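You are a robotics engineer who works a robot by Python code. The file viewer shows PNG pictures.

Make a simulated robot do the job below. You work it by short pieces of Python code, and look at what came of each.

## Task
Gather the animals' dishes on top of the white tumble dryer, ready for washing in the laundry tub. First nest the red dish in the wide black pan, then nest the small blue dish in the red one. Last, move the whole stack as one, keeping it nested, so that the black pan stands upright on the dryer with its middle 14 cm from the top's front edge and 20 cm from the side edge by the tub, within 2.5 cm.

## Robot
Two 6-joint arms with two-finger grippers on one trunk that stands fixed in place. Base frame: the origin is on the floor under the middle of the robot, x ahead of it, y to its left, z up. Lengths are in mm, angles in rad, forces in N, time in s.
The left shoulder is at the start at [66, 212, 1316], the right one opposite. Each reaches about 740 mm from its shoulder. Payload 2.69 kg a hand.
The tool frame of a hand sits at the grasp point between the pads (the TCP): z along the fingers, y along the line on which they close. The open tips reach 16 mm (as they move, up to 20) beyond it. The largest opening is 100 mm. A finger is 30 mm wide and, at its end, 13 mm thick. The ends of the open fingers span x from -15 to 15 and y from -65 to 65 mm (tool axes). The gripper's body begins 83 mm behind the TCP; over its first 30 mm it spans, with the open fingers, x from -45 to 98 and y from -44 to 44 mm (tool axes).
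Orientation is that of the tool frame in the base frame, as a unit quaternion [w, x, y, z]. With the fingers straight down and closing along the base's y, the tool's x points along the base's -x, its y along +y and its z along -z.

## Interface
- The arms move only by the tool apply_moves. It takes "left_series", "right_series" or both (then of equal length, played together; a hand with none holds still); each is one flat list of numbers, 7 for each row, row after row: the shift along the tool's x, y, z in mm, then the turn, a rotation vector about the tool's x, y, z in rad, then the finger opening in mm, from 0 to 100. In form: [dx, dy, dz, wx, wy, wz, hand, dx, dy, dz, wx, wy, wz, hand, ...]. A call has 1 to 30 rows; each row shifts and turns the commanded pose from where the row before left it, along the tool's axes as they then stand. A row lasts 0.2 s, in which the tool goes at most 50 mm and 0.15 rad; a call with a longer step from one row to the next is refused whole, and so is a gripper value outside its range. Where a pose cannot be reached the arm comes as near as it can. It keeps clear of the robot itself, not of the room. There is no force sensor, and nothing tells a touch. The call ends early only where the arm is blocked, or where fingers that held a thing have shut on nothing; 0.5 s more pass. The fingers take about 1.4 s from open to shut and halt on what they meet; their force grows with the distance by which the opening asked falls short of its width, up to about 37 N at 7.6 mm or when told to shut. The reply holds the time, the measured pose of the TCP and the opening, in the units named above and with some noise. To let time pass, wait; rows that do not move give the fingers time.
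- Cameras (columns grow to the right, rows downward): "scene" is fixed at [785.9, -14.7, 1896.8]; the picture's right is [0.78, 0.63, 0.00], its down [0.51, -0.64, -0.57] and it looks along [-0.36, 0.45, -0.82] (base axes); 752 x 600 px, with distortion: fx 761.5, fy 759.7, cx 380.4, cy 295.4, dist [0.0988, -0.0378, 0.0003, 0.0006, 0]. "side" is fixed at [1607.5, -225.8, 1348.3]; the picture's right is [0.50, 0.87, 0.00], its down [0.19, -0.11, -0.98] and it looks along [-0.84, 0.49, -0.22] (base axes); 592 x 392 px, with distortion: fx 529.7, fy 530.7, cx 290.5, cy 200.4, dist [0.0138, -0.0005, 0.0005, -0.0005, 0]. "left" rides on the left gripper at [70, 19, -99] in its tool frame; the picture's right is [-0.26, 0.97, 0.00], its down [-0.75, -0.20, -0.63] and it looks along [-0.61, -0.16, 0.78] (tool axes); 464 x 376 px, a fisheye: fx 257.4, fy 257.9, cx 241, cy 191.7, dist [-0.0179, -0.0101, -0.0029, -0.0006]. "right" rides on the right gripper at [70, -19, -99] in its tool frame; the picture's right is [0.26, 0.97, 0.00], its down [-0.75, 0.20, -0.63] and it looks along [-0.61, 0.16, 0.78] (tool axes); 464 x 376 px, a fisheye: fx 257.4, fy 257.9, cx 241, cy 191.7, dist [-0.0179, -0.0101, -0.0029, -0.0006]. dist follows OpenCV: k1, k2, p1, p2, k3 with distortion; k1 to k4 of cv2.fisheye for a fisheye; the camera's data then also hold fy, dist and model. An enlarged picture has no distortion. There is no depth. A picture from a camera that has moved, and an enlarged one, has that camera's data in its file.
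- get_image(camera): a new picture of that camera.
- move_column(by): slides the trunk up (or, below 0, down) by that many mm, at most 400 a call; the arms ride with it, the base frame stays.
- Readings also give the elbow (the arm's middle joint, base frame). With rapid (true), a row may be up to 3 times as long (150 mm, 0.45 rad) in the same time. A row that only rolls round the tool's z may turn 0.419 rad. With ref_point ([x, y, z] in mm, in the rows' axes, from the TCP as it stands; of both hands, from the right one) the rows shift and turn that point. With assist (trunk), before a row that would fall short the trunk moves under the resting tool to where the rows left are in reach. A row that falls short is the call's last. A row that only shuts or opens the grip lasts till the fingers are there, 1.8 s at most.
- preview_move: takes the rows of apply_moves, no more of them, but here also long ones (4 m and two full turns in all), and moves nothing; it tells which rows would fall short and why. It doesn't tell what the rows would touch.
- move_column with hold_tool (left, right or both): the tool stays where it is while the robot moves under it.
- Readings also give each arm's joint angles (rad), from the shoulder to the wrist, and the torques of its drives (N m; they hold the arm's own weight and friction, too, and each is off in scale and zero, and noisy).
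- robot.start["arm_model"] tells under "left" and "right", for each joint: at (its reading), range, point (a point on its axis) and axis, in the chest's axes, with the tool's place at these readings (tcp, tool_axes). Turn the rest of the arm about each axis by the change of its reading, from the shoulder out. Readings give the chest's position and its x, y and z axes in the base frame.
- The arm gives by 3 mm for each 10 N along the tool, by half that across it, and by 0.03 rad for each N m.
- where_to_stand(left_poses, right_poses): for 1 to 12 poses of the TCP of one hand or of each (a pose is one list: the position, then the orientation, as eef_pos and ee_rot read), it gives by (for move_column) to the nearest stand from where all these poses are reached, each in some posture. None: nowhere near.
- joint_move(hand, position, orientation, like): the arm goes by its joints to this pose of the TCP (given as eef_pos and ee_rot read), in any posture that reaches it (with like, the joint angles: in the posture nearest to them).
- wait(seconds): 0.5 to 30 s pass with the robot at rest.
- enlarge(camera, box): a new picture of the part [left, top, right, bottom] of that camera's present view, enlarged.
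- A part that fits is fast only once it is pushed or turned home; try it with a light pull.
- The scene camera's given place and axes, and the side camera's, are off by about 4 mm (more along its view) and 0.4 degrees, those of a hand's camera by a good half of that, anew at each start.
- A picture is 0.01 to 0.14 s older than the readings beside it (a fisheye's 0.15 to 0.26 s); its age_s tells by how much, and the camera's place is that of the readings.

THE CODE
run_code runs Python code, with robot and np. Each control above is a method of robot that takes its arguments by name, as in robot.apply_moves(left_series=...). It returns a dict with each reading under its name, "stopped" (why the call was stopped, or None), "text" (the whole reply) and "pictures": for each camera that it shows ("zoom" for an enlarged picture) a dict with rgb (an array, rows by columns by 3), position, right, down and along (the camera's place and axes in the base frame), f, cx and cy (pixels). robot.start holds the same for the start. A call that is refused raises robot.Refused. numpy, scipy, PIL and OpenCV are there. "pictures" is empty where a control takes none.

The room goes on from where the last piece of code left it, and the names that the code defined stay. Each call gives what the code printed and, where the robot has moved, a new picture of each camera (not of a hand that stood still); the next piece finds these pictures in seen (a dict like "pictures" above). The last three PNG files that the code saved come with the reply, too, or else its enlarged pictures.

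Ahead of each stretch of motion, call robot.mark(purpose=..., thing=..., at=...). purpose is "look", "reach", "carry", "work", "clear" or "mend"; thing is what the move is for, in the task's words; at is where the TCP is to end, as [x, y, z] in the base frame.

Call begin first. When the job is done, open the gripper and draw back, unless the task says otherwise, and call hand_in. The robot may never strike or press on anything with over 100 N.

Request:
begin()

```text
The code runs in /workdir/runs/start0.
time_s: 0.0
left_eef_pos: [241.3, 328.5, 1102.0]
left_ee_rot: [-0.001, -0.001, 1.0, 0.0]
left_finger_gap: 100.3
left_joint angles: [-0.229, 1.834, 0.0, 2.311, -1.522, 1.229, -2.45]
left_joint torques: [4.11, 8.1, -0.24, 0.16, 0.82, 0.07, -0.02]
left_elbow: [89.8, 492.3, 1386.7]
right_eef_pos: [527.1, 27.4, 1310.7]
right_ee_rot: [-0.001, -0.001, 1.0, 0.0]
right_finger_gap: 99.8
right_joint angles: [1.948, 0.07, 0.0, 0.157, -2.726, 1.993, -2.733]
right_joint torques: [14.06, 6.98, -0.44, 3.46, 0.65, 0.0, -0.12]
right_elbow: [338.2, -104.5, 1443.5]
trunk travel left (down, up): [-873.0, 67.0]
chest position: [1.0, -0.2, 1316.1]
chest axes: [[1.0, 0.0002, -0.0001], [-0.0002, 1.0, -0.0002], [0.0001, 0.0002, 1.0]]
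at 0 s; pictures: scene, right, left, side
```

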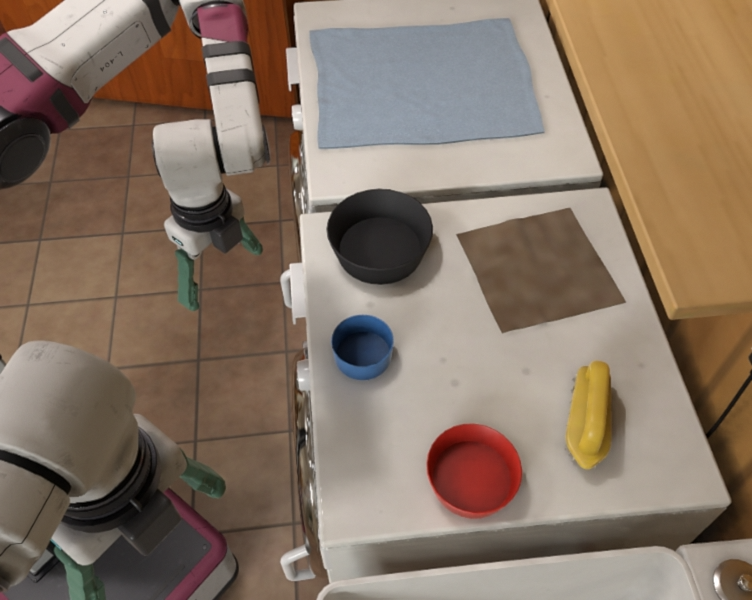

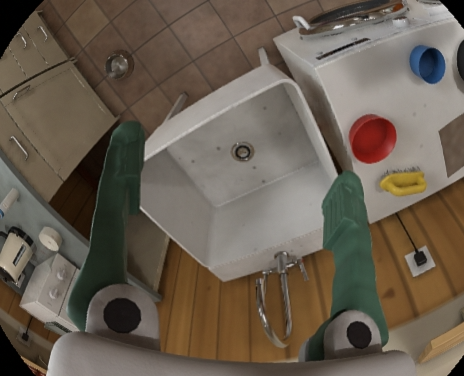

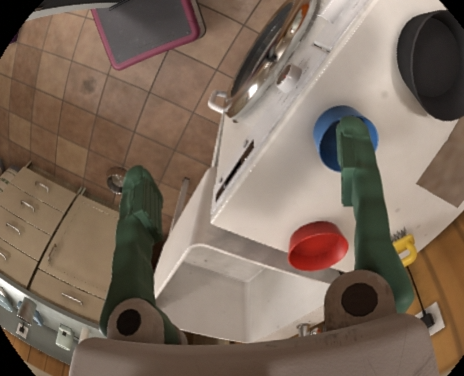

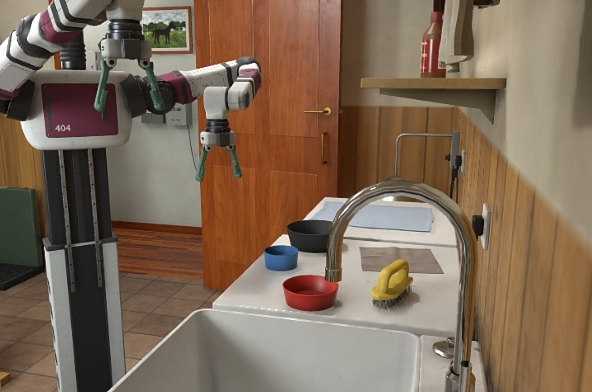

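```python
import cv2, json
from PIL import Image
S=robot.start
print(S.keys())
for k,p in S['pictures'].items():
    print(k,{a:(b if a!='rgb' else b.shape) for a,b in p.items()})
print(S['arm_model'])
z1=robot.enlarge(camera='scene',box=[290,160,470,310])
z2=robot.enlarge(camera='scene',box=[300,290,425,400])
z3=robot.enlarge(camera='scene',box=[400,400,550,540])
for z in (z1,z2,z3): print({a:(b if a!='rgb' else b.shape) for a,b in z['pictures']['zoom'].items()})
```

```text
dict_keys(['stopped', 'text', 'time_s', 'left_eef_pos', 'left_ee_rot', 'left_finger_gap', 'left_joint angles', 'left_joint torques', 'left_elbow', 'right_eef_pos', 'right_ee_rot', 'right_finger_gap', 'right_joint angles', 'right_joint torques', 'right_elbow', 'trunk travel left (down, up)', 'chest position', 'chest axes', 'pictures', 'arm_model'])
scene {'position': array([ 785.9,  -14.7, 1896.8]), 'right': array([0.779, 0.627, 0.   ]), 'down': array([ 0.5136, -0.6381, -0.5736]), 'along': array([-0.3596,  0.4468, -0.8192]), 'f': 761.5, 'cx': 380.4, 'cy': 295.4, 'fy': 759.7, 'dist': array([ 0.0988, -0.0378,  0.0003,  0.0006,  0.    ]), 'model': 'radial', 'age_s': 0.138, 'rgb': (600, 752, 3)}
right {'position': array([ 455. ,    9.2, 1410.4]), 'right': array([-2.583e-01,  9.661e-01,  8.000e-04]), 'down': array([0.7509, 0.2003, 0.6294]), 'along': array([ 0.6079,  0.1632, -0.7771]), 'f': 257.4, 'cx': 241.0, 'cy': 191.7, 'fy': 257.9, 'dist': array([-0.0179, -0.0101, -0.0029, -0.0006]), 'model': 'fisheye', 'age_s': 0.172, 'rgb': (376, 464, 3)}
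left {'position': array([ 171.8,  346.4, 1200.1]), 'right': array([2.565e-01, 9.666e-01, 4.000e-04]), 'down': array([ 0.7505, -0.1994,  0.63  ]), 'along': array([ 0.609 , -0.1613, -0.7766]), 'f': 257.4, 'cx': 241.0, 'cy': 191.7, 'fy': 257.9, 'dist': array([-0.0179, -0.0101, -0.0029, -0.0006]), 'model': 'fisheye', 'age_s': 0.184, 'rgb': (376, 464, 3)}
side {'position': array([1607.5, -225.8, 1348.3]), 'right': array([0.5007, 0.8656, 0.    ]), 'down': array([ 0.1888, -0.1092, -0.9759]), 'along': array([-0.8448,  0.4886, -0.2181]), 'f': 529.7, 'cx': 290.5, 'cy': 200.4, 'fy': 530.7, 'dist': array([ 0.0138, -0.0005,  0.0005, -0.0005,  0.    ]), 'model': 'radial', 'age_s': 0.114, 'rgb': (392, 592, 3)}
{'left': {'at': [-0.22934, 1.83399, 0.0, 2.31012, -1.52123, 1.22801, -2.44957], 'range': [[-1.15192, 2.96706], [-0.40143, 2.56563], [0.0, 0.0], [0.03491, 2.51327], [-2.86234, 2.86234], [-2.00713, 2.00713], [-3.00197, 3.00197]], 'point': [[69.8, 147.8, 0.1], [65.5, 211.9, 0.6], [64.8, 295.1, 23.1], [89.9, 491.3, 69.8], [162.4, 467.0, 45.7], [242.2, 327.0, -8.1], [242.2, 327.1, -63.1]], 'axis': [[0.0, -0.9553, -0.2957], [0.9739, 0.0672, -0.217], [0.0, 0.0, 0.0], [-0.227, 0.2526, -0.9406], [-0.7252, 0.6007, 0.3364], [0.638, 0.7701, 0.0002], [0.0, -0.0003, 1.0]], 'slides': [False, False, False, False, False, False, False], 'tcp': [242.2, 327.1, -213.1], 'tool_axes': [[-1.0, -0.0002, 0.0], [-0.0002, 1.0, 0.0003], [0.0, 0.0003, -1.0]]}, 'right': {'at': [1.94709, 0.06999, 0.0, 0.15691, -2.72655, 1.99317, -2.73301], 'range': [[-1.15192, 2.96706], [-0.40143, 2.56563], [0.0, 0.0], [0.03491, 2.51327], [-2.86234, 2.86234], [-2.00713, 2.00713], [-3.00197, 3.00197]], 'point': [[69.8, -148.3, 0.0], [87.5, -204.8, 24.8], [165.6, -176.9, 48.5], [337.8, -104.2, 128.3], [414.7, -83.0, 136.2], [526.1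, 27.2, 201.9], [526.1, 27.2, 146.9]], 'axis': [[0.0, -0.9554, 0.2953], [0.3677, -0.2747, -0.8885], [0.0, 0.0, 0.0], [0.2119, -0.9055, 0.3676], [0.8369, 0.3624, 0.4102], [-0.3974, 0.9176, 0.0001], [0.0002, 0.0002, -1.0]], 'slides': [False, False, False, False, False, False, False], 'tcp': [526.1, 27.2, -3.1], 'tool_axes': [[-1.0, -0.0001, -0.0002], [-0.0001, 1.0, 0.0002], [0.0002, 0.0002, -1.0]]}}
{'position': array([ 785.9,  -14.7, 1896.8]), 'right': array([0.779, 0.627, 0.   ]), 'down': array([ 0.5136, -0.6381, -0.5736]), 'along': array([-0.3596,  0.4468, -0.8192]), 'f': 3041.9, 'cx': 377.5, 'cy': 540.4, 'age_s': 0.138, 'rgb': (599, 752, 3)}
{'position': array([ 785.9,  -14.7, 1896.8]), 'right': array([0.779, 0.627, 0.   ]), 'down': array([ 0.5136, -0.6381, -0.5736]), 'along': array([-0.3596,  0.4468, -0.8192]), 'f': 4144.2, 'cx': 473.2, 'cy': 29.3, 'age_s': 0.138, 'rgb': (599, 752, 3)}
{'position': array([ 785.9,  -14.7, 1896.8]), 'right': array([0.779, 0.627, 0.   ]), 'down': array([ 0.5136, -0.6381, -0.5736]), 'along': array([-0.3596,  0.4468, -0.8192]), 'f': 3291.3, 'cx': -29.8, 'cy': -450.1, 'age_s': 0.138, 'rgb': (599, 752, 3)}
at 0 s; pictures: 002_zoom.png, 003_zoom.png, 004_zoom.png
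```

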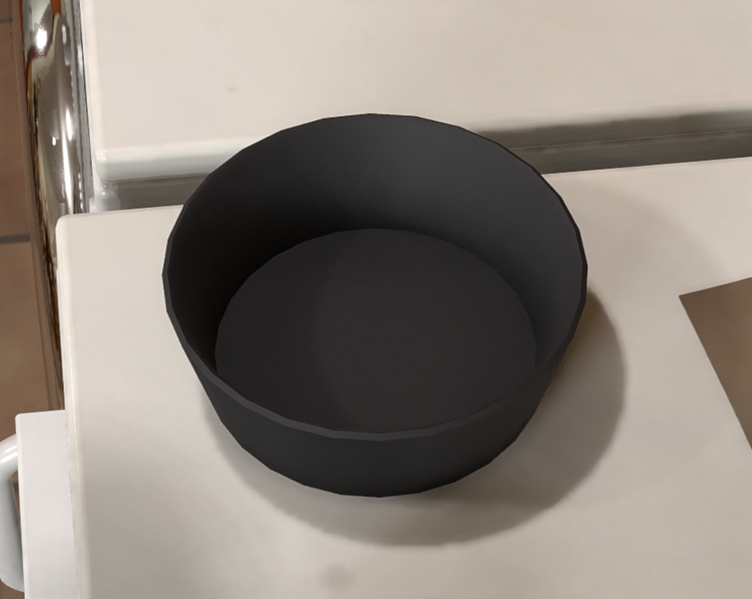

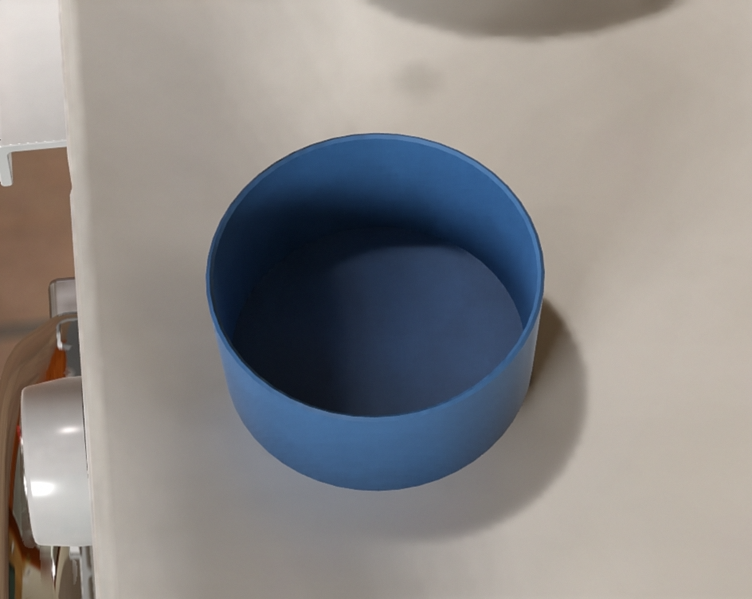

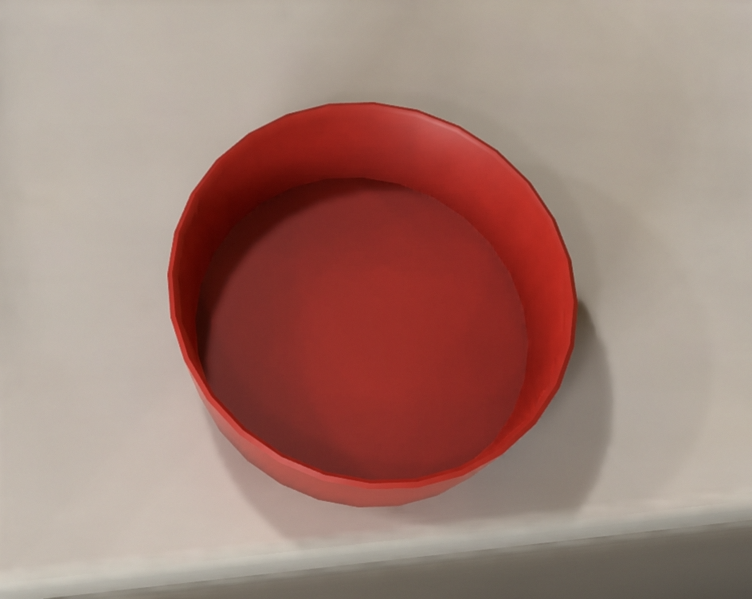

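```python
Z1,Z2,Z3=[z['pictures']['zoom'] for z in (z1,z2,z3)]
Y1=robot.enlarge(camera='side',box=[255,210,355,280])['pictures']['zoom']
Y2=robot.enlarge(camera='side',box=[260,255,360,325])['pictures']['zoom']
Y3=robot.enlarge(camera='side',box=[200,200,480,360])['pictures']['zoom']
for z in (Y1,Y2,Y3): print({a:(b if a!='rgb' else b.shape) for a,b in z.items()})
```

```text
{'position': array([1607.5, -225.8, 1348.3]), 'right': array([0.5007, 0.8656, 0.    ]), 'down': array([ 0.1888, -0.1092, -0.9759]), 'along': array([-0.8448,  0.4886, -0.2181]), 'f': 2980.2, 'cx': 214.3, 'cy': -54.2, 'age_s': 0.114, 'rgb': (393, 592, 3)}
{'position': array([1607.5, -225.8, 1348.3]), 'right': array([0.5007, 0.8656, 0.    ]), 'down': array([ 0.1888, -0.1092, -0.9759]), 'along': array([-0.8448,  0.4886, -0.2181]), 'f': 2980.2, 'cx': 186.1, 'cy': -306.6, 'age_s': 0.114, 'rgb': (393, 592, 3)}
{'position': array([1607.5, -225.8, 1348.3]), 'right': array([0.5007, 0.8656, 0.    ]), 'down': array([ 0.1888, -0.1092, -0.9759]), 'along': array([-0.8448,  0.4886, -0.2181]), 'f': 1121.0, 'cx': 191.4, 'cy': 28.4, 'age_s': 0.114, 'rgb': (393, 592, 3)}
at 0 s; pictures: 005_zoom.png, 006_zoom.png, 007_zoom.png
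```

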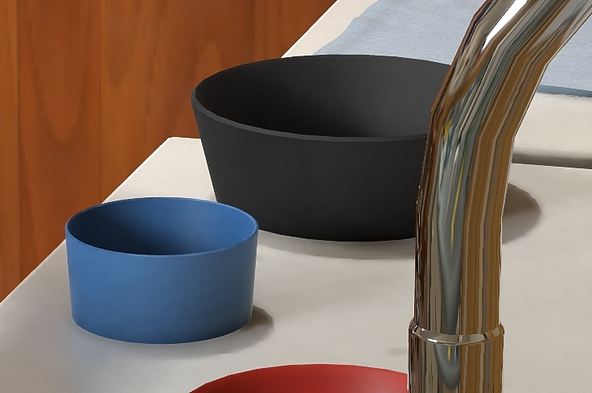

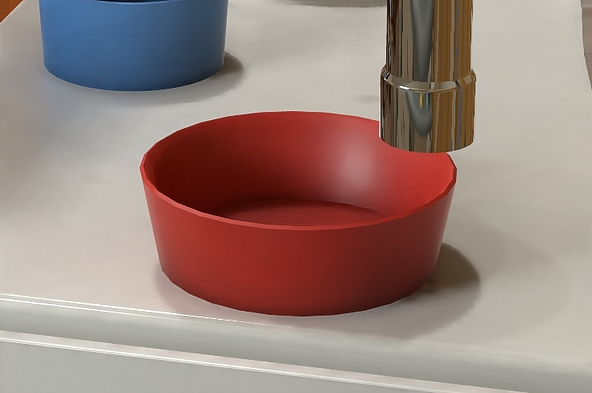

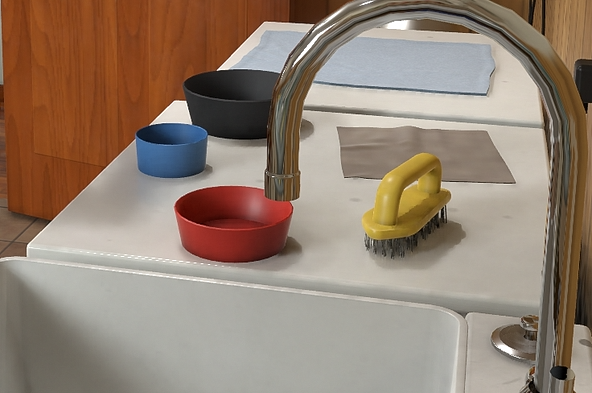

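```python
from scipy.optimize import least_squares
from scipy.spatial.transform import Rotation as Rot
def ray(c,uv):
    uv=np.atleast_2d(np.array(uv,float))
    K=np.array([[c['f'],0,c['cx']],[0,c.get('fy',c['f']),c['cy']],[0,0,1.]])
    if 'dist' in c and c.get('model')=='fisheye':
        n=cv2.fisheye.undistortPoints(uv[:,None,:],K,np.array(c['dist'],float))[:,0]
    elif 'dist' in c:
        n=cv2.undistortPoints(uv[:,None,:],K,np.array(c['dist'],float))[:,0]
    else:
        n=(uv-[c['cx'],c['cy']])/c['f']
    d=n[:,:1]*c['right']+n[:,1:]*c['down']+c['along']
    return d/np.linalg.norm(d,axis=1,keepdims=True)
def proj(c,P):
    P=np.atleast_2d(np.array(P,float))-c['position']
    X=np.stack([P@c['right'],P@c['down'],P@c['along']],1)
    K=np.array([[c['f'],0,c['cx']],[0,c.get('fy',c['f']),c['cy']],[0,0,1.]])
    if 'dist' in c and c.get('model')=='fisheye':
        return cv2.fisheye.projectPoints(X[:,None,:],np.zeros(3),np.zeros(3),K,np.array(c['dist'],float))[0][:,0]
    return cv2.projectPoints(X,np.zeros(3),np.zeros(3),K,np.array(c.get('dist',np.zeros(5)),float))[0][:,0]
def onz(c,uv,z):
    d=ray(c,uv); t=(z-c['position'][2])/d[:,2]
    return c['position']+d*t[:,None]
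def tri(obs):
    A=np.zeros((3,3));b=np.zeros(3)
    for c,uv in obs:
        d=ray(c,uv)[0];M=np.eye(3)-np.outer(d,d);A+=M;b+=M@c['position']
    p=np.linalg.solve(A,b)
    return p,[np.linalg.norm(np.cross(p-c['position'],ray(c,uv)[0])) for c,uv in obs]
def circ(x,y,z,r,n=360):
    a=np.linspace(0,2*np.pi,n,endpoint=False)
    return np.stack([x+r*np.cos(a),y+r*np.sin(a),np.full(n,z)],1)
def fitc(obs,x0):
    def res(v):
        o=[]
        for c,pts in obs:
            q=proj(c,circ(*v,n=1440))
            dist=np.linalg.norm(np.array(v[:3])-c['position'])
            for p in pts:
                dd=np.linalg.norm(q-p,axis=1);i=dd.argmin()
                t=q[(i+1)%len(q)]-q[i-1];t/=np.linalg.norm(t)
                e=np.array(p)-q[i]
                o.append((t[0]*e[1]-t[1]*e[0])*dist/c['f'])
        return np.array(o)
    r=least_squares(res,x0,diff_step=1e-4)
    return r.x.round(1),np.sqrt(np.mean(r.fun**2)).round(2)
pan_rim=[(Z1,[(163,275),(180,207),(244,148),(328,117),(372,113),(458,125),(534,169),(580,232),(588,270),(566,341),(506,402),(423,436),(378,441),(288,428),(211,385),(171,313)]),
 (Y1,[(191,95),(205,77),(250,61),(330,54),(410,58),(440,63),(210,116),(280,136),(350,141),(420,139)])]
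blue_rim=[(Z2,[(206,278),(230,203),(290,152),(375,133),(460,152),(520,201),(545,272),(520,349),(460,397),(375,420),(290,400),(230,349)]),
 (Y1,[(65,228),(100,204),(160,197),(225,205),(258,225),(225,250),(160,257),(100,251)])]
red_rim=[(Z3,[(168,275),(189,194),(248,134),(329,104),(373,102),(459,126),(530,182),(570,258),(577,300),(559,381),(500,453),(419,485),(373,488),(288,466),(214,407),(172,318)]),
 (Y2,[(140,168),(170,133),(230,115),(298,111),(370,118),(457,172),(430,208),(370,225),(298,231),(230,223),(165,199)])]
print(fitc(pan_rim,[300,550,900,80]))
print(fitc(blue_rim,[450,400,900,45]))
print(fitc(red_rim,[650,350,900,60]))
```

```text
(array([262.6, 634.6, 906.5,  89.6]), np.float64(1.49))
(array([376.4, 451.8, 891.8,  48. ]), np.float64(1.57))
(array([627.4, 390.8, 888.9,  65.8]), np.float64(1.39))
at 0 s; pictures: none, as the robot has not moved
```

```python
pan_b=[(Z1,[(222,422),(274,472),(341,494),(380,497),(452,484),(510,446),(531,416)]),(Y1,[(270,231),(300,238),(350,242),(400,239)])]
blue_b=[(Z2,[(240,420),(290,468),(375,490),(460,469),(515,412)]),(Y1,[(74,321),(110,339),(165,344),(220,336),(250,320)])]
red_b=[(Z3,[(250,463),(323,499),(361,506),(400,505),(438,495)]),(Y2,[(165,277),(210,303),(298,316),(380,306),(430,277)])]
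print(fitc(pan_b,[262,634,850,75]))
print(fitc(blue_b,[376,451,850,45]))
print(fitc(red_b,[627,390,850,60]))
E1=robot.enlarge(camera='scene',box=[280,480,420,600])['pictures']['zoom']
E2=robot.enlarge(camera='scene',box=[620,440,752,560])['pictures']['zoom']
E3=robot.enlarge(camera='side',box=[195,270,295,340])['pictures']['zoom']
```

```text
(array([263.6, 632.9, 847.6,  74.9]), np.float64(0.64))
(array([374.5, 453.4, 848.7,  48.4]), np.float64(1.52))
(array([627.6, 392.1, 851.1,  60.3]), np.float64(0.77))
at 0 s; pictures: 008_zoom.png, 009_zoom.png, 010_zoom.png
```

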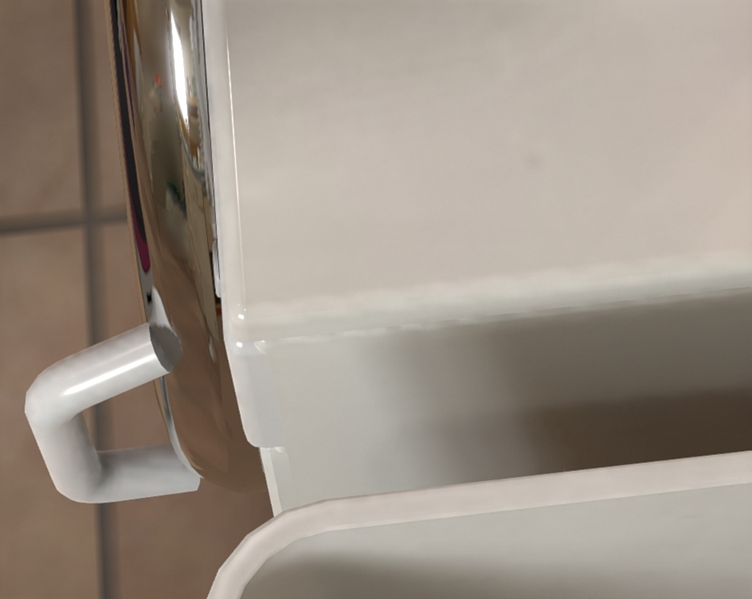

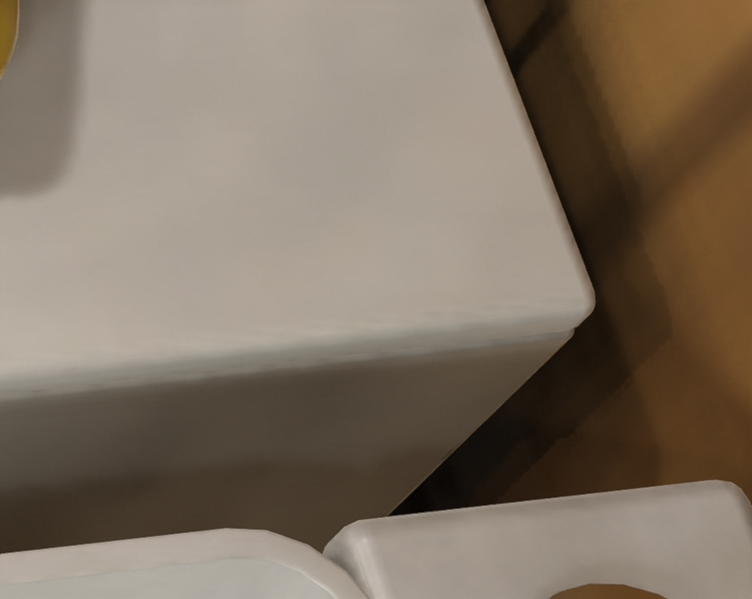

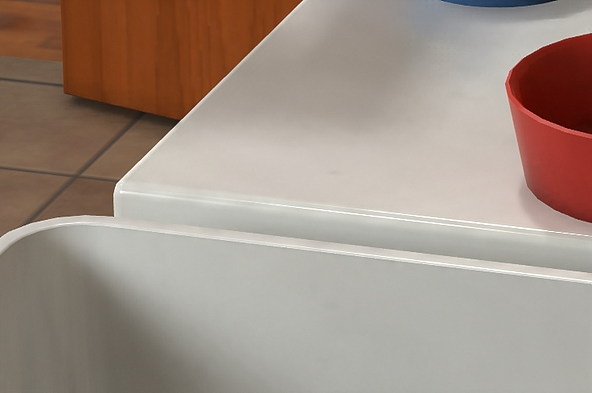

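```python
sc=S['pictures']['scene'];sd=S['pictures']['side']
print(tri([(E1,(225,324)),(E3,(114,187))]))
print(tri([(Z1,(56,216)),(Y1,(168,137))]))
for z in (846,850):
    print(z)
    print('front',onz(E1,[(224,322),(203,0)],z),onz(Z2,[(60,0),(94,590)],z),onz(Z1,[(56,220),(74,590)],z))
    print('side',onz(E1,[(240,325),(750,270)],z),onz(Z3,[(0,585),(750,507)],z),onz(E2,[(0,380),(590,310)],z))
    print('side cam front',onz(E3,[(115,186),(302,0)],z),onz(Y1,[(0,303),(168,137)],z))
    print('side cam side',onz(E3,[(120,194),(590,238)],z),onz(Y2,[(0,298),(590,364)],z))
print(onz(sc,[(458,235),(571,209),(625,301),(502,332)],850))
print(onz(sc,[(600,372),(590,465)],880))
```

```text
(array([522.01364644, 188.52319973, 847.29465098]), [np.float64(4.375666630821051), np.float64(4.37566663082116)])
(array([ 96.28828372, 612.26167456, 843.16234643]), [np.float64(3.3485541342138405), np.float64(3.348554134213816)])
846
front [[519.83897561 184.79433563 846.        ]
 [455.48183531 248.83112285 846.        ]] [[217.5349328  486.49558533 846.        ]
 [362.45375375 340.44068107 846.        ]] [[ 98.97379566 605.35543345 846.        ]
 [241.89207555 459.41405658 846.        ]]
side [[523.71253689 186.88421697 846.        ]
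 [621.38045391 284.48378324 846.        ]] [[585.0929644  249.99575792 846.        ]
 [758.53229565 422.02744076 846.        ]] [[803.17383599 466.60744239 846.        ]
 [922.37016196 588.23931952 846.        ]]
side cam front [[518.92559647 194.83226674 846.        ]
 [355.75983983 357.66502749 846.        ]] [[321.01518251 393.72743291 846.        ]
 [103.58068522 611.89498087 846.        ]]
side cam side [[527.54295439 193.56295423 846.        ]
 [661.13973827 339.17709419 846.        ]] [[596.14200507 272.04596631 846.        ]
 [764.63523917 441.34761423 846.        ]]
850
front [[520.85176976 184.0349358  850.        ]
 [456.73961287 247.82795908 850.        ]] [[219.69848464 484.58772242 850.        ]
 [364.06565419 339.0887942  850.        ]] [[101.58866511 602.99511585 850.        ]
 [243.96290891 457.60928286 850.        ]]
side [[524.71058585 186.11686174 850.        ]
 [622.00671789 283.34490321 850.        ]] [[585.85736119 248.98816082 850.        ]
 [758.6364742  420.36498381 850.        ]] [[803.108081   464.77528616 850.        ]
 [921.85067143 585.94415652 850.        ]]
side cam front [[527.59431559 191.482617   850.        ]
 [365.727908   353.01868046 850.        ]] [[331.25993519 388.79390767 850.        ]
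 [115.55694893 605.22410705 850.        ]]
side cam side [[536.14305032 190.22341249 850.        ]
 [668.67595377 334.6779734  850.        ]] [[604.19582147 268.08143543 850.        ]
 [771.34728186 436.03487193 850.        ]]
[[351.40605352 744.65773178 850.        ]
 [474.98445316 921.34857656 850.        ]
 [648.37872136 800.91560559 850.        ]
 [525.15636773 623.176111   850.        ]]
[[686.45078952 637.4962369  880.        ]
 [748.80465739 497.66653075 880.        ]]
at 0 s; pictures: none, as the robot has not moved
```

```python
G1=robot.enlarge(camera='side',box=[170,115,270,190])['pictures']['zoom']
G2=robot.enlarge(camera='side',box=[70,40,190,125])['pictures']['zoom']
G3=robot.enlarge(camera='scene',box=[140,190,290,320])['pictures']['zoom']
```

```text
at 0 s; pictures: 011_zoom.png, 012_zoom.png, 013_zoom.png
```

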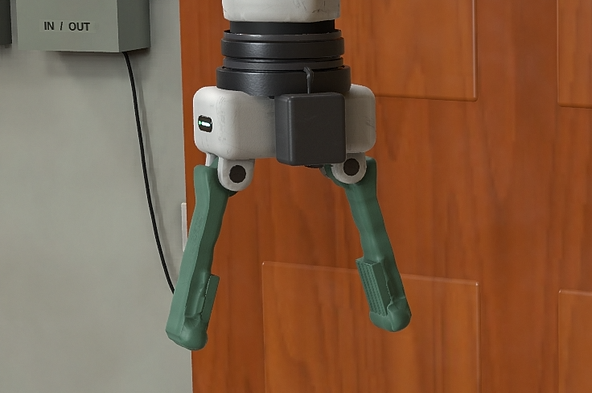

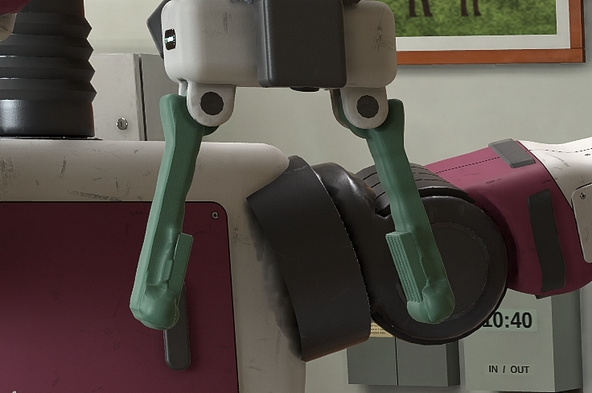

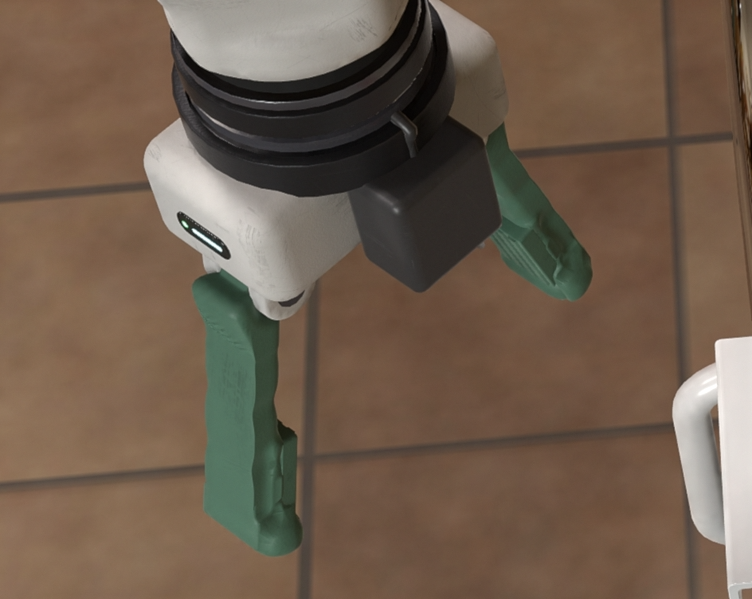

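```python
L1=robot.enlarge(camera='left',box=[375,0,464,130])['pictures']['zoom']
L2=robot.enlarge(camera='left',box=[295,95,395,180])['pictures']['zoom']
L3=robot.enlarge(camera='left',box=[270,205,370,285])['pictures']['zoom']
for z in (L1,L2,L3): print({a:(b if a!='rgb' else b.shape) for a,b in z.items()})
```

```text
{'position': array([ 171.8,  346.4, 1200.1]), 'right': array([2.565e-01, 9.666e-01, 4.000e-04]), 'down': array([ 0.7505, -0.1994,  0.63  ]), 'along': array([ 0.609 , -0.1613, -0.7766]), 'f': 247.7, 'cx': -67.5, 'cy': 531.1, 'age_s': 0.184, 'rgb': (464, 464, 3)}
{'position': array([ 171.8,  346.4, 1200.1]), 'right': array([2.565e-01, 9.666e-01, 4.000e-04]), 'down': array([ 0.7505, -0.1994,  0.63  ]), 'along': array([ 0.609 , -0.1613, -0.7766]), 'f': 888.5, 'cx': -189.8, 'cy': 456.9, 'age_s': 0.184, 'rgb': (464, 464, 3)}
{'position': array([ 171.8,  346.4, 1200.1]), 'right': array([2.565e-01, 9.666e-01, 4.000e-04]), 'down': array([ 0.7505, -0.1994,  0.63  ]), 'along': array([ 0.609 , -0.1613, -0.7766]), 'f': 988.0, 'cx': -112.3, 'cy': -2.0, 'age_s': 0.184, 'rgb': (464, 464, 3)}
at 0 s; pictures: 014_zoom.png, 015_zoom.png, 016_zoom.png
```

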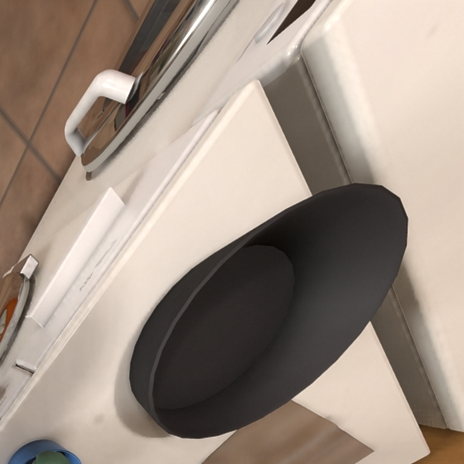

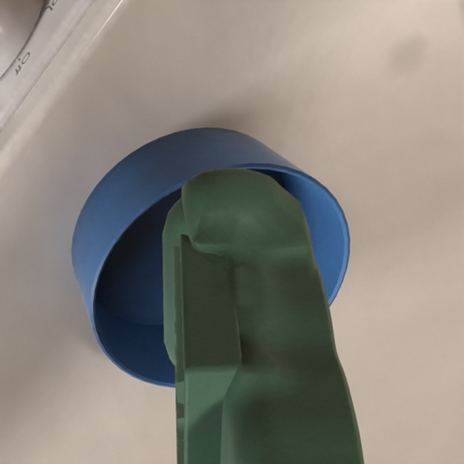

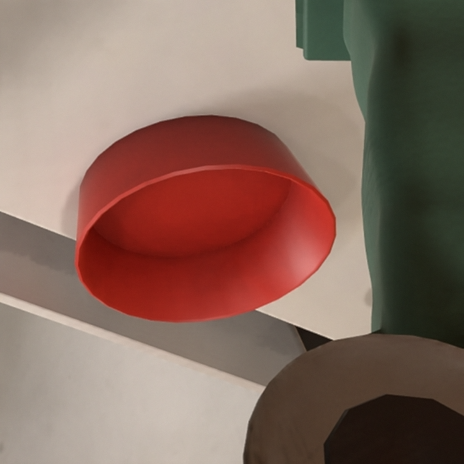

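```python
R1=robot.enlarge(camera='right',box=[335,100,415,175])['pictures']['zoom']
R2=robot.enlarge(camera='right',box=[395,35,460,95])['pictures']['zoom']
L4=robot.enlarge(camera='left',box=[180,160,300,270])['pictures']['zoom']
```

```text
at 0 s; pictures: 017_zoom.png, 018_zoom.png, 019_zoom.png
```

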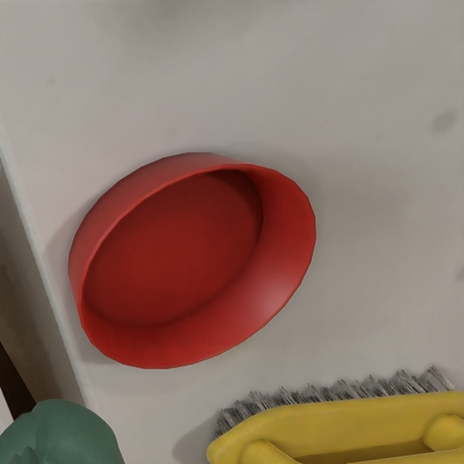

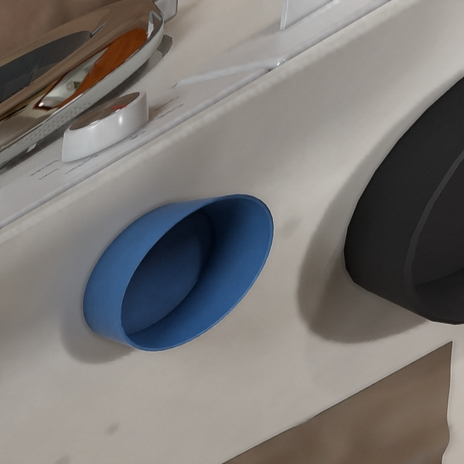

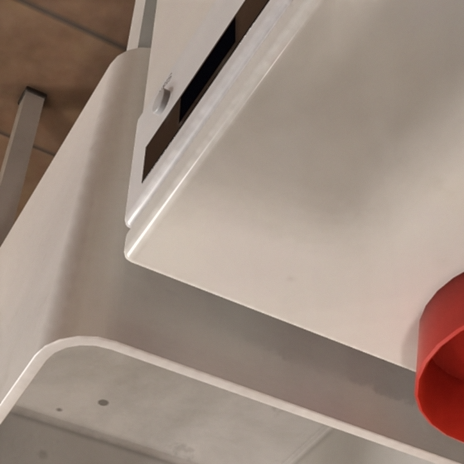

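```python
def adj(c,e):
    c=dict(c);R=Rot.from_rotvec(np.array(e[3:])/1000).as_matrix()
    c['position']=c['position']+e[:3]
    for k in('right','down','along'): c[k]=R@c[k]
    return c
OB=[ # cam index, picture, feature, points
 (0,Z1,('pan','t'),pan_rim[0][1]),(1,Y1,('pan','t'),pan_rim[1][1]),(0,Z1,('pan','b'),pan_b[0][1]),(1,Y1,('pan','b'),pan_b[1][1]),
 (0,Z2,('blue','t'),blue_rim[0][1]),(1,Y1,('blue','t'),blue_rim[1][1]),(0,Z2,('blue','b'),blue_b[0][1]),(1,Y1,('blue','b'),blue_b[1][1]),
 (0,Z3,('red','t'),red_rim[0][1]),(1,Y2,('red','t'),red_rim[1][1]),(0,Z3,('red','b'),red_b[0][1]),(1,Y2,('red','b'),red_b[1][1]),
 (2,L1,('pan','t'),[(355,183),(384,186),(408,218),(406,250),(370,321),(293,399),(237,430),(170,435),(149,395),(165,335),(225,258),(310,198)]),
 (2,L1,('pan','b'),[(130,375),(145,325),(180,280)]),
 (2,L2,('blue','t'),[(260,163),(320,184),(350,240),(335,296),(160,385),(110,358),(92,310),(110,248),(160,197)]),
 (2,L2,('blue','b'),[(71,255),(95,188),(150,143),(210,127)]),
 (2,L3,('red','t'),[(76,262),(100,301),(170,322),(255,309),(315,270),(336,228),(300,180),(225,165),(150,180),(100,214)]),
 (2,L3,('red','b'),[(100,155),(150,125),(210,115),(260,126)]),
 (3,R1,('red','t'),[(79,310),(100,351),(155,369),(220,353),(280,309),(316,230),(295,183),(240,163),(160,187),(100,247)]),
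 (3,R1,('red','b'),[(69,260),(100,199),(150,164),(200,152)]),
 (3,R2,('blue','t'),[(240,194),(273,225),(250,288),(200,333),(150,351),(121,320),(145,256),(190,213)]),
 (3,R2,('blue','b'),[(83,305),(100,259),(140,218)]),
 (0,E1,('front',),[(224,322),(203,0)]),(0,Z2,('front',),[(60,0),(94,590)]),(0,Z1,('front',),[(56,220),(74,590)]),
 (1,E3,('front',),[(117,183),(302,0)]),(1,Y1,('front',),[(0,303),(168,137)]),
 (2,L4,('side',),[(130,262),(414,369)]),(2,L3,('side',),[(0,211),(330,338)]),
 (2,L4,('front',),[(128,254),(316,0)]),
 (0,E1,('side',),[(240,328),(750,273)]),(0,Z3,('side',),[(0,590),(750,512)]),(0,E2,('side',),[(0,383),(590,313)]),
]
names=['pan','blue','red']
def unpack(v):
    return v[:24].reshape(4,6),dict(zip(names,v[24:39].reshape(3,5))),v[39],v[40:43]
def resid(v,show=False):
    E,D,zt,(th,fo,so)=unpack(v);o=[]
    th=np.radians(th)
    for ci,c,ft,pts in OB:
        c=adj(c,E[ci]);pts=np.array(pts,float)
        def g(p):
            if len(ft)==2:
                x,y,h,rt,rb=D[ft[0]];z,r=(zt+h,rt) if ft[1]=='t' else (zt,rb)
                P=onz(c,p,z);return np.hypot(P[:,0]-x,P[:,1]-y)-r,P
            P=onz(c,p,zt-3)
            return ((P[:,:2]@[np.cos(th),np.sin(th)]-fo) if ft[0]=='front' else (P[:,:2]@[-np.sin(th),np.cos(th)]-so)),P
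        e,P=g(pts);gr=np.hypot(g(pts+[1,0])[0]-e,g(pts+[0,1])[0]-e)
        mm=e/gr*((P-c['position'])@c['along'])/c['f']
        if show: print(ci,ft,np.round(np.sqrt(np.mean(mm**2)),2),np.round(mm.mean(),2))
        o+=list(mm/(0.7 if len(ft)==2 else 2))
    for i in range(4):
        s=1 if i<2 else .6
        o+=list(E[i,:3]/(3.5*s))+list(E[i,3:]/(5*s+ (2 if i>=2 else 0)))
    return np.array(o)
v0=np.r_[np.zeros(24),263,634,57,89.6,75,376,452,42,48,48,627,391,39,66,60,850,45,500,-238]
r=least_squares(resid,v0,loss='soft_l1');resid(r.x,True)
E,D,ZT,DR=unpack(r.x);np.set_printoptions(precision=2,suppress=True,linewidth=150)
print(E,D,ZT,DR,sep='\n')
print(np.sqrt(np.diag(np.linalg.inv(r.jac.T@r.jac)))[24:])
th=np.radians(DR[0]);U=np.array([np.cos(th),np.sin(th)]);V=np.array([-np.sin(th),np.cos(th)])
TGT=U*(DR[1]+140)+V*(DR[2]+200);print(TGT)
```

```text
0 ('pan', 't') 0.83 -0.16
1 ('pan', 't') 0.47 0.24
0 ('pan', 'b') 0.31 0.13
1 ('pan', 'b') 0.36 0.15
0 ('blue', 't') 0.32 0.09
1 ('blue', 't') 0.22 0.15
0 ('blue', 'b') 0.26 -0.08
1 ('blue', 'b') 0.19 0.05
0 ('red', 't') 0.25 0.03
1 ('red', 't') 0.42 0.23
0 ('red', 'b') 0.32 0.16
1 ('red', 'b') 0.43 -0.23
2 ('pan', 't') 0.46 0.03
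2 ('pan', 'b') 0.41 -0.31
2 ('blue', 't') 0.23 0.02
2 ('blue', 'b') 0.26 0.06
2 ('red', 't') 0.41 -0.06
2 ('red', 'b') 0.08 0.01
3 ('red', 't') 0.73 -0.21
3 ('red', 'b') 0.27 -0.08
3 ('blue', 't') 0.77 -0.38
3 ('blue', 'b') 0.29 0.01
0 ('front',) 0.59 -0.59
0 ('front',) 0.93 -0.67
0 ('front',) 1.51 -0.75
1 ('front',) 0.38 0.27
1 ('front',) 0.37 0.26
2 ('side',) 0.88 0.78
2 ('side',) 0.32 -0.06
2 ('front',) 1.93 1.84
0 ('side',) 0.21 -0.11
0 ('side',) 0.91 -0.46
0 ('side',) 0.67 0.02
[[-1.63  3.78 -2.07  3.83  2.66 -1.72]
 [ 0.73 -0.04  0.99  4.31  0.13  1.84]
 [-0.62  0.33  1.72  1.32 -7.07 -0.04]
 [ 0.96 -1.52 -1.18  0.03 -1.32 -3.02]]
{'pan': array([260.72, 640.55,  60.44,  90.16,  74.64]), 'blue': array([373.25, 457.24,  44.77,  47.73,  45.3 ]), 'red': array([623.72, 396.61,  40.72,  65.71,  57.48])}
850.1823145137942
[  45.04  501.7  -231.28]
[2.23 2.5  0.56 0.39 0.57 1.94 2.04 0.48 0.21 0.36 1.92 1.96 0.51 0.23 0.4  2.46 0.2  2.07 3.  ]
[475.54 432.  ]
at 0 s; pictures: none, as the robot has not moved
```

```python
def onplane(c,uv,p0,n):
    d=ray(c,uv);n=np.array(n,float);t=((np.array(p0)-c['position'])@n)/(d@n)
    return c['position']+d*t[:,None]
G2a=adj(G2,E[1]);tcpR=np.array(S['right_eef_pos'])
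print('pivots',onplane(G2a,[(212,103),(368,106)],tcpR+[20,0,0],[1,0,0])-tcpR)
print('finger +y',onplane(G2a,[(400,233),(420,295),(455,300),(435,323),(402,100),(408,160),(385,170)],tcpR+[13,0,0],[1,0,0])-tcpR)
print('finger -y',onplane(G2a,[(193,235),(180,297),(165,329),(200,140)],tcpR+[13,0,0],[1,0,0])-tcpR)
def floorfit(obs,x,y,z0,r0):
    f=lambda v:np.concatenate([np.hypot(*(onz(c,p,v[0])[:,:2]-[x,y]).T)-v[1] for c,p in obs])
    r=least_squares(f,[z0,r0]);return r.x,r.fun
print(floorfit([(adj(Z1,E[0]),[(375,228),(215,355),(537,340),(250,272),(490,266)]),(adj(L1,E[2]),[(294,280),(260,360),(200,402),(262,245)])],*D['pan'][:2],855,70))
print(floorfit([(adj(Z3,E[0]),[(350,177),(528,320),(198,310),(255,208),(470,222)]),(adj(Y2,E[1]),[(298,200)]),(adj(L3,E[2]),[(180,258)])],*D['red'][:2],855,55))
AM=S['arm_model']['left']
def fk(q,chest):
    R=np.eye(3);t=np.zeros(3);pts=[]
    for i in range(7):
        a=np.array(AM['axis'][i]);p=np.array(AM['point'][i])
        pts.append(R@p+t+chest)
        if np.linalg.norm(a)<.5: continue
        Ri=Rot.from_rotvec(a/np.linalg.norm(a)*(q[i]-AM['at'][i])).as_matrix()
        t=t+R@(p-Ri@p);R=R@Ri
    return R@np.array(AM['tcp'])+t+chest,R@np.array(AM['tool_axes']).T,np.array(pts)
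IDX=[0,1,3,4,5,6];LO=np.array(AM['range'])[IDX,0];HI=np.array(AM['range'])[IDX,1]
def ik(p,R,q0,chest):
    def f(x):
        q=np.zeros(7);q[IDX]=x;pp,RR,_=fk(q,chest)
        return np.r_[pp-p,200*Rot.from_matrix(RR@R.T).as_rotvec()]
    r=least_squares(f,np.clip(np.array(q0)[IDX],LO+1e-4,HI-1e-4),bounds=(LO,HI))
    q=np.zeros(7);q[IDX]=r.x;return q,np.linalg.norm(r.fun)
print(fk(S['left_joint angles'],np.array(S['chest position'])))
```

```text
pivots [[ 20.   -29.88  75.01]
 [ 20.    33.62  75.15]]
finger +y [[ 13.    46.34  22.83]
 [ 13.    53.67  -3.48]
 [ 13.    68.97  -5.87]
 [ 13.    59.64 -15.57]
 [ 13.    50.12  78.16]
 [ 13.    51.39  53.36]
 [ 13.    41.3   49.11]]
finger -y [[ 13.   -39.54  22.34]
 [ 13.   -46.44  -2.71]
 [ 13.   -53.3  -15.6 ]
 [ 13.   -34.17  60.44]]
(array([858.64,  69.87]), array([-0.96, -0.09,  1.22,  0.4 , -0.59, -1.73,  2.65, -1.  ,  0.1 ]))
(array([854.64,  55.25]), array([-0.12,  0.75, -1.15, -0.54,  0.17, -1.27,  2.15]))
(array([ 243.02,  326.96, 1103.01]), array([[-1.,  0., -0.],
       [ 0.,  1.,  0.],
       [ 0.,  0., -1.]]), array([[  70.8 ,  147.6 , 1316.2 ],
       [  66.51,  211.7 , 1316.7 ],
       [  65.81,  294.9 , 1339.2 ],
       [  90.91,  491.1 , 1385.91],
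       [ 163.39,  466.73, 1361.82],
       [ 243.06,  326.65, 1308.01],
       [ 243.05,  326.81, 1253.01]]))
at 0 s; pictures: none, as the robot has not moved
```

```python
def toolR(phi,tilt,sgn=1):
    # phi: azimuth from dish centre to the grip; tilt: wrist leans outward from dish; tool +y points (sgn) to the dish centre
    a=np.radians(phi);t=np.radians(tilt);o=np.array([np.cos(a),np.sin(a),0])
    z=-(np.cos(t)*np.array([0,0,1.])+np.sin(t)*o)
    y=-sgn*(np.cos(t)*o-np.sin(t)*np.array([0,0,1.]))
    return np.stack([np.cross(y,z),y,z],1)
def quat(R):
    q=Rot.from_matrix(R).as_quat();return [q[3],q[0],q[1],q[2]]
def qR(q): return Rot.from_quat([q[1],q[2],q[3],q[0]]).as_matrix()
def dirv(phi): return np.array([np.cos(np.radians(phi)),np.sin(np.radians(phi)),0])
def track(p0,R0,p1,R1,q,ch0,ch1=None,n=8):
    if ch1 is None: ch1=ch0
    w=Rot.from_matrix(R1@R0.T).as_rotvec();worst=0
    for s in np.linspace(0,1,n+1)[1:]:
        q,e=ik(p0+(p1-p0)*s,Rot.from_rotvec(w*s).as_matrix()@R0,q,ch0+(ch1-ch0)*s);worst=max(worst,e)
    return q,worst
q0=np.array(S['left_joint angles']);p0=np.array(S['left_eef_pos']);R0=qR(S['left_ee_rot']);CH=np.array(S['chest position'])
for dz in (0,-60,-100,-140,-200):
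    ch=CH+[0,0,dz]
    for sgn in (1,-1):
      for phi in (198,220):
        p1=np.r_[D['red'][:2],885]+63*dirv(phi);R1_=toolR(phi,11,sgn)
        q1,e1=track(p0+[0,0,dz],R0,p1,R1_,q0,ch)
        p2=np.r_[D['pan'][:2],900]+60*dirv(phi+25);R2_=toolR(phi+25,11,sgn)
        q2,e2=track(p1,R1_,p2,R2_,q1,ch)
        print(dz,sgn,phi,q1,round(e1,1),q2,round(e2,1),fk(q2,ch)[2][3])
```

```text
0 1 198 [ 0.18  0.59  0.    1.63 -2.86  1.25 -3.  ] 282.7 [-1.15  1.88  0.    1.71 -2.46  0.15 -3.  ] 216.5 [  66.02  490.47 1388.56]
0 1 220 [ 0.42  0.49  0.    1.33 -2.86  1.39 -3.  ] 216.4 [-0.73  1.42  0.    1.75 -2.42  0.71 -3.  ] 200.8 [  -4.73  490.85 1291.72]
0 -1 198 [ 0.84  0.55  0.    0.29 -2.64  1.05 -1.64] 0.0 [-0.46  1.22  0.    1.14 -1.69  0.85 -1.43] 0.0 [   8.56  479.19 1224.52]
0 -1 220 [ 0.96  0.49  0.    0.12 -2.78  0.98 -1.18] 3.2 [-0.38  1.2   0.    1.21 -1.9   0.96 -0.86] 0.0 [  23.99  479.24 1216.75]
-60 1 198 [-0.04  1.05  0.    2.06 -2.55  1.18 -3.  ] 267.4 [-1.15  1.97  0.    1.7  -2.37  0.18 -3.  ] 179.1 [  91.92  485.58 1339.12]
-60 1 220 [ 0.42  0.56  0.    1.53 -2.8   1.56 -3.  ] 208.6 [-1.15  2.05  0.    1.67 -1.92  0.24 -3.  ] 189.9 [ 110.76  480.32 1346.28]
-60 -1 198 [ 0.74  0.61  0.    0.73 -2.63  1.38 -1.5 ] 0.0 [-0.67  1.46  0.    1.3  -1.46  0.77 -1.35] 0.0 [   9.53  494.2  1235.89]
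-60 -1 220 [ 0.81  0.54  0.    0.67 -2.77  1.39 -1.07] 0.0 [-0.54  1.44  0.    1.36 -1.69  0.92 -0.77] 0.0 [  23.58  495.37 1224.03]
-100 1 198 [-1.01  2.57  0.    1.65 -2.02 -0.31 -3.  ] 211.6 [-1.15  2.01  0.    1.69 -2.86  0.05 -2.47] 158.3 [ 100.93  483.25 1302.6 ]
-100 1 220 [ 0.41  0.69  0.    1.69 -2.61  1.66 -3.  ] 201.8 [-1.15  2.11  0.    1.66 -1.86  0.27 -3.  ] 180.9 [ 127.7   474.33 1312.33]
-100 -1 198 [ 0.74  0.66  0.    0.87 -2.61  1.51 -1.46] 0.0 [-1.04  1.77  0.    1.4  -0.95  0.5  -1.52] 0.0 [  42.68  493.78 1272.64]
-100 -1 220 [ 0.81  0.58  0.    0.82 -2.75  1.54 -1.04] 0.0 [-0.75  1.68  0.    1.43 -1.42  0.76 -0.77] 0.0 [  40.74  497.39 1248.6 ]
-140 1 198 [-0.94  2.57  0.    1.68 -2.03 -0.27 -3.  ] 178.6 [-1.15  2.04  0.    1.63 -2.86 -0.03 -2.43] 141.4 [ 109.89  480.6  1265.96]
-140 1 220 [ 0.44  0.77  0.    1.76 -2.49  1.72 -3.  ] 194.4 [-1.09  2.14  0.    1.67 -1.83  0.39 -3.  ] 172.5 [ 134.04  470.61 1278.24]
-140 -1 198 [ 0.77  0.7   0.    0.95 -2.58  1.63 -1.43] 0.0 [-1.02  1.83  0.    1.31 -0.82  0.65 -1.6 ] 27.0 [  58.97  492.41 1241.48]
-140 -1 220 [ 0.84  0.62  0.    0.92 -2.73  1.67 -1.02] 0.0 [-0.89  1.87  0.    1.39 -1.13  0.72 -0.88] 18.8 [  72.44  490.98 1246.93]
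-200 1 198 [-0.83  2.57  0.    1.72 -2.04 -0.2  -3.  ] 159.8 [-1.1   2.19  0.    1.72 -2.15  0.41 -3.  ] 125.5 [ 146.37  464.86 1222.7 ]
-200 1 220 [ 0.53  0.87  0.    1.82 -2.36  1.82 -3.  ] 184.6 [-0.81  2.1   0.    1.75 -1.81  0.79 -3.  ] 162.3 [ 123.06  470.44 1228.23]
-200 -1 198 [ 0.85  0.76  0.    1.03 -2.55  1.78 -1.4 ] 0.0 [-0.81  1.85  0.    1.09 -0.87  1.06 -1.63] 56.5 [  70.9   492.02 1183.3 ]
-200 -1 220 [ 0.92  0.67  0.    0.99 -2.69  1.82 -1.  ] 0.1 [-0.67  1.88  0.    1.25 -1.15  1.08 -0.93] 47.8 [  81.5   490.02 1190.02]
at 0 s; pictures: none, as the robot has not moved
```

```python
def read(n=8):
    rs=[robot.get_image(camera='side') for _ in range(n)]
    P=np.array([r['left_eef_pos'] for r in rs]);Rm=Rot.from_matrix([qR(r['left_ee_rot']) for r in rs]).mean().as_matrix()
    return P.mean(0),Rm,rs[-1],P.std(0)
g=robot.get_image(camera='side');print(g.keys());print(g['text'])
def ease(n,ramp=3):
    w=np.array([min(1,(i+.7)/ramp,(n-i-.3)/ramp) for i in range(n)]);return np.cumsum(w)/w.sum()
def bez(P,m=400):
    P=np.array(P,float);t=np.linspace(0,1,m)[:,None,None];Q=np.repeat(P[None],m,0)
    while Q.shape[1]>1: Q=Q[:,:-1]*(1-t)+Q[:,1:]*t
    return Q[:,0]
def along(curve,s):
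    L=np.r_[0,np.cumsum(np.linalg.norm(np.diff(curve,axis=0),axis=1))]
    return np.stack([np.interp(s*L[-1],L,curve[:,k]) for k in range(3)],1)
def slerp(Ra,Rb,s): return Rot.from_rotvec(Rot.from_matrix(Rb@Ra.T).as_rotvec()*s).as_matrix()@Ra
def seg(ctrl,Ra,Rb,ga,gb,n,ramp=3):
    s=ease(n,ramp);P=along(bez(ctrl),s)
    return [(P[i],slerp(Ra,Rb,s[i]),ga+(gb-ga)*s[i]) for i in range(n)]
def rows(p,R,poses):
    o=[]
    for p1,R1,g in poses:
        o+=list(R.T@(p1-p))+list(Rot.from_matrix(R.T@R1).as_rotvec())+[g];p,R=p1,R1
    return [float(x) for x in o]
PH=200
Rg=toolR(PH,12,-1);pg=np.r_[D['red'][:2],883]+63*dirv(PH)
pre=pg-60*Rg[:,2]
path=seg([p0,pre+[-60,-10,100],pre],R0,Rg,100,30,18)
print(robot.preview_move(left_series=rows(p0,R0,path+seg([pre,pg],Rg,Rg,30,30,4)))['text'])
```

```text
dict_keys(['stopped', 'text', 'taken', 'pictures'])
taken
every row is in reach
at 0 s; pictures: scene, side
```

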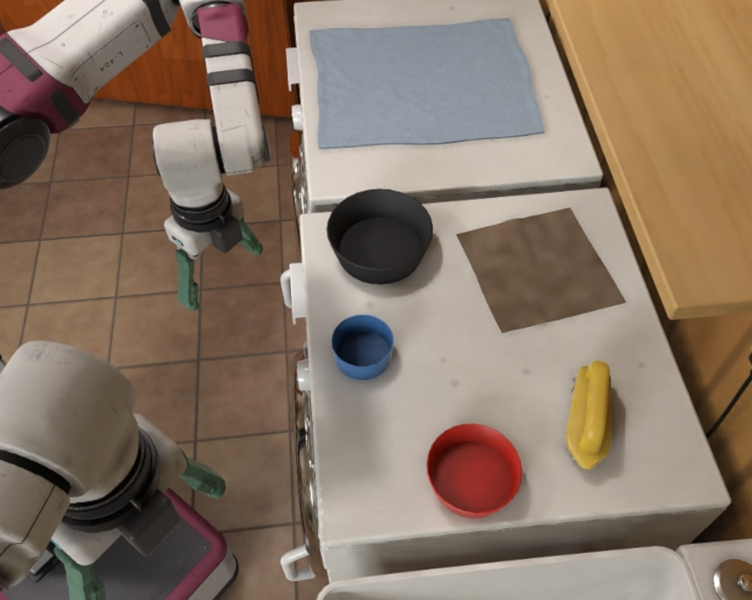

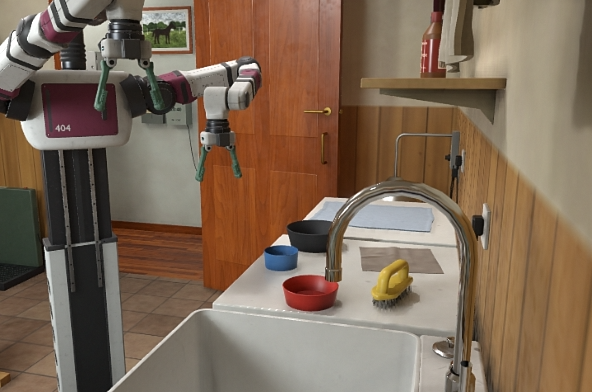

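```python
cur=[np.array([242.3,327.6,1102.3]),np.diag([-1.,1,-1]),100]
def go(poses):
    global last
    last=robot.apply_moves(left_series=rows(cur[0],cur[1],poses))
    cur[:]=[np.array(poses[-1][0]),poses[-1][1],poses[-1][2]]
    print(last['text']);print('stopped',last['stopped'],'err',np.array(last['left_eef_pos'])-cur[0],Rot.from_matrix(qR(last['left_ee_rot'])@cur[1].T).as_rotvec()*1000)
    return last
robot.mark(purpose='reach',thing='red dish',at=[float(x) for x in pg])
_=go(seg([cur[0],pre+[-60,-10,100],pre],cur[1],Rg,100,30,18))
```

```text
time_s: 4.0
left_eef_pos: [553.4, 369.3, 942.3]
left_ee_rot: [-0.083, 0.814, -0.572, 0.059]
left_finger_gap: 30.6
left_joint angles: [0.667, 0.607, 0.0, 0.881, -2.639, 1.422, -1.408]
left_joint torques: [11.85, 7.59, -0.22, 4.46, 0.84, -0.26, 0.04]
left_elbow: [275.3, 355.1, 1153.5]
right_eef_pos: [527.2, 27.2, 1310.7]
right_ee_rot: [-0.001, -0.001, 1.0, 0.0]
right_finger_gap: 99.8
right_joint angles: [1.941, 0.07, 0.0, 0.169, -2.728, 1.998, -2.73]
right_joint torques: [14.22, 6.99, -0.01, 3.4, 0.7, 0.02, -0.06]
right_elbow: [339.5, -103.7, 1441.3]
left joints allow a turn about the tool's z of: [1.571, -4.363]
trunk travel left (down, up): [-873.0, 67.0]
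chest position: [1.0, -0.3, 1316.5]
chest axes: [[1.0, 0.0, -0.0002], [0.0, 1.0, -0.0002], [0.0002, 0.0002, 1.0]]
stopped None err [ 0.6  -1.5   0.61] [-2.89  4.74 -3.46]
at 4 s; pictures: scene, left, side
```

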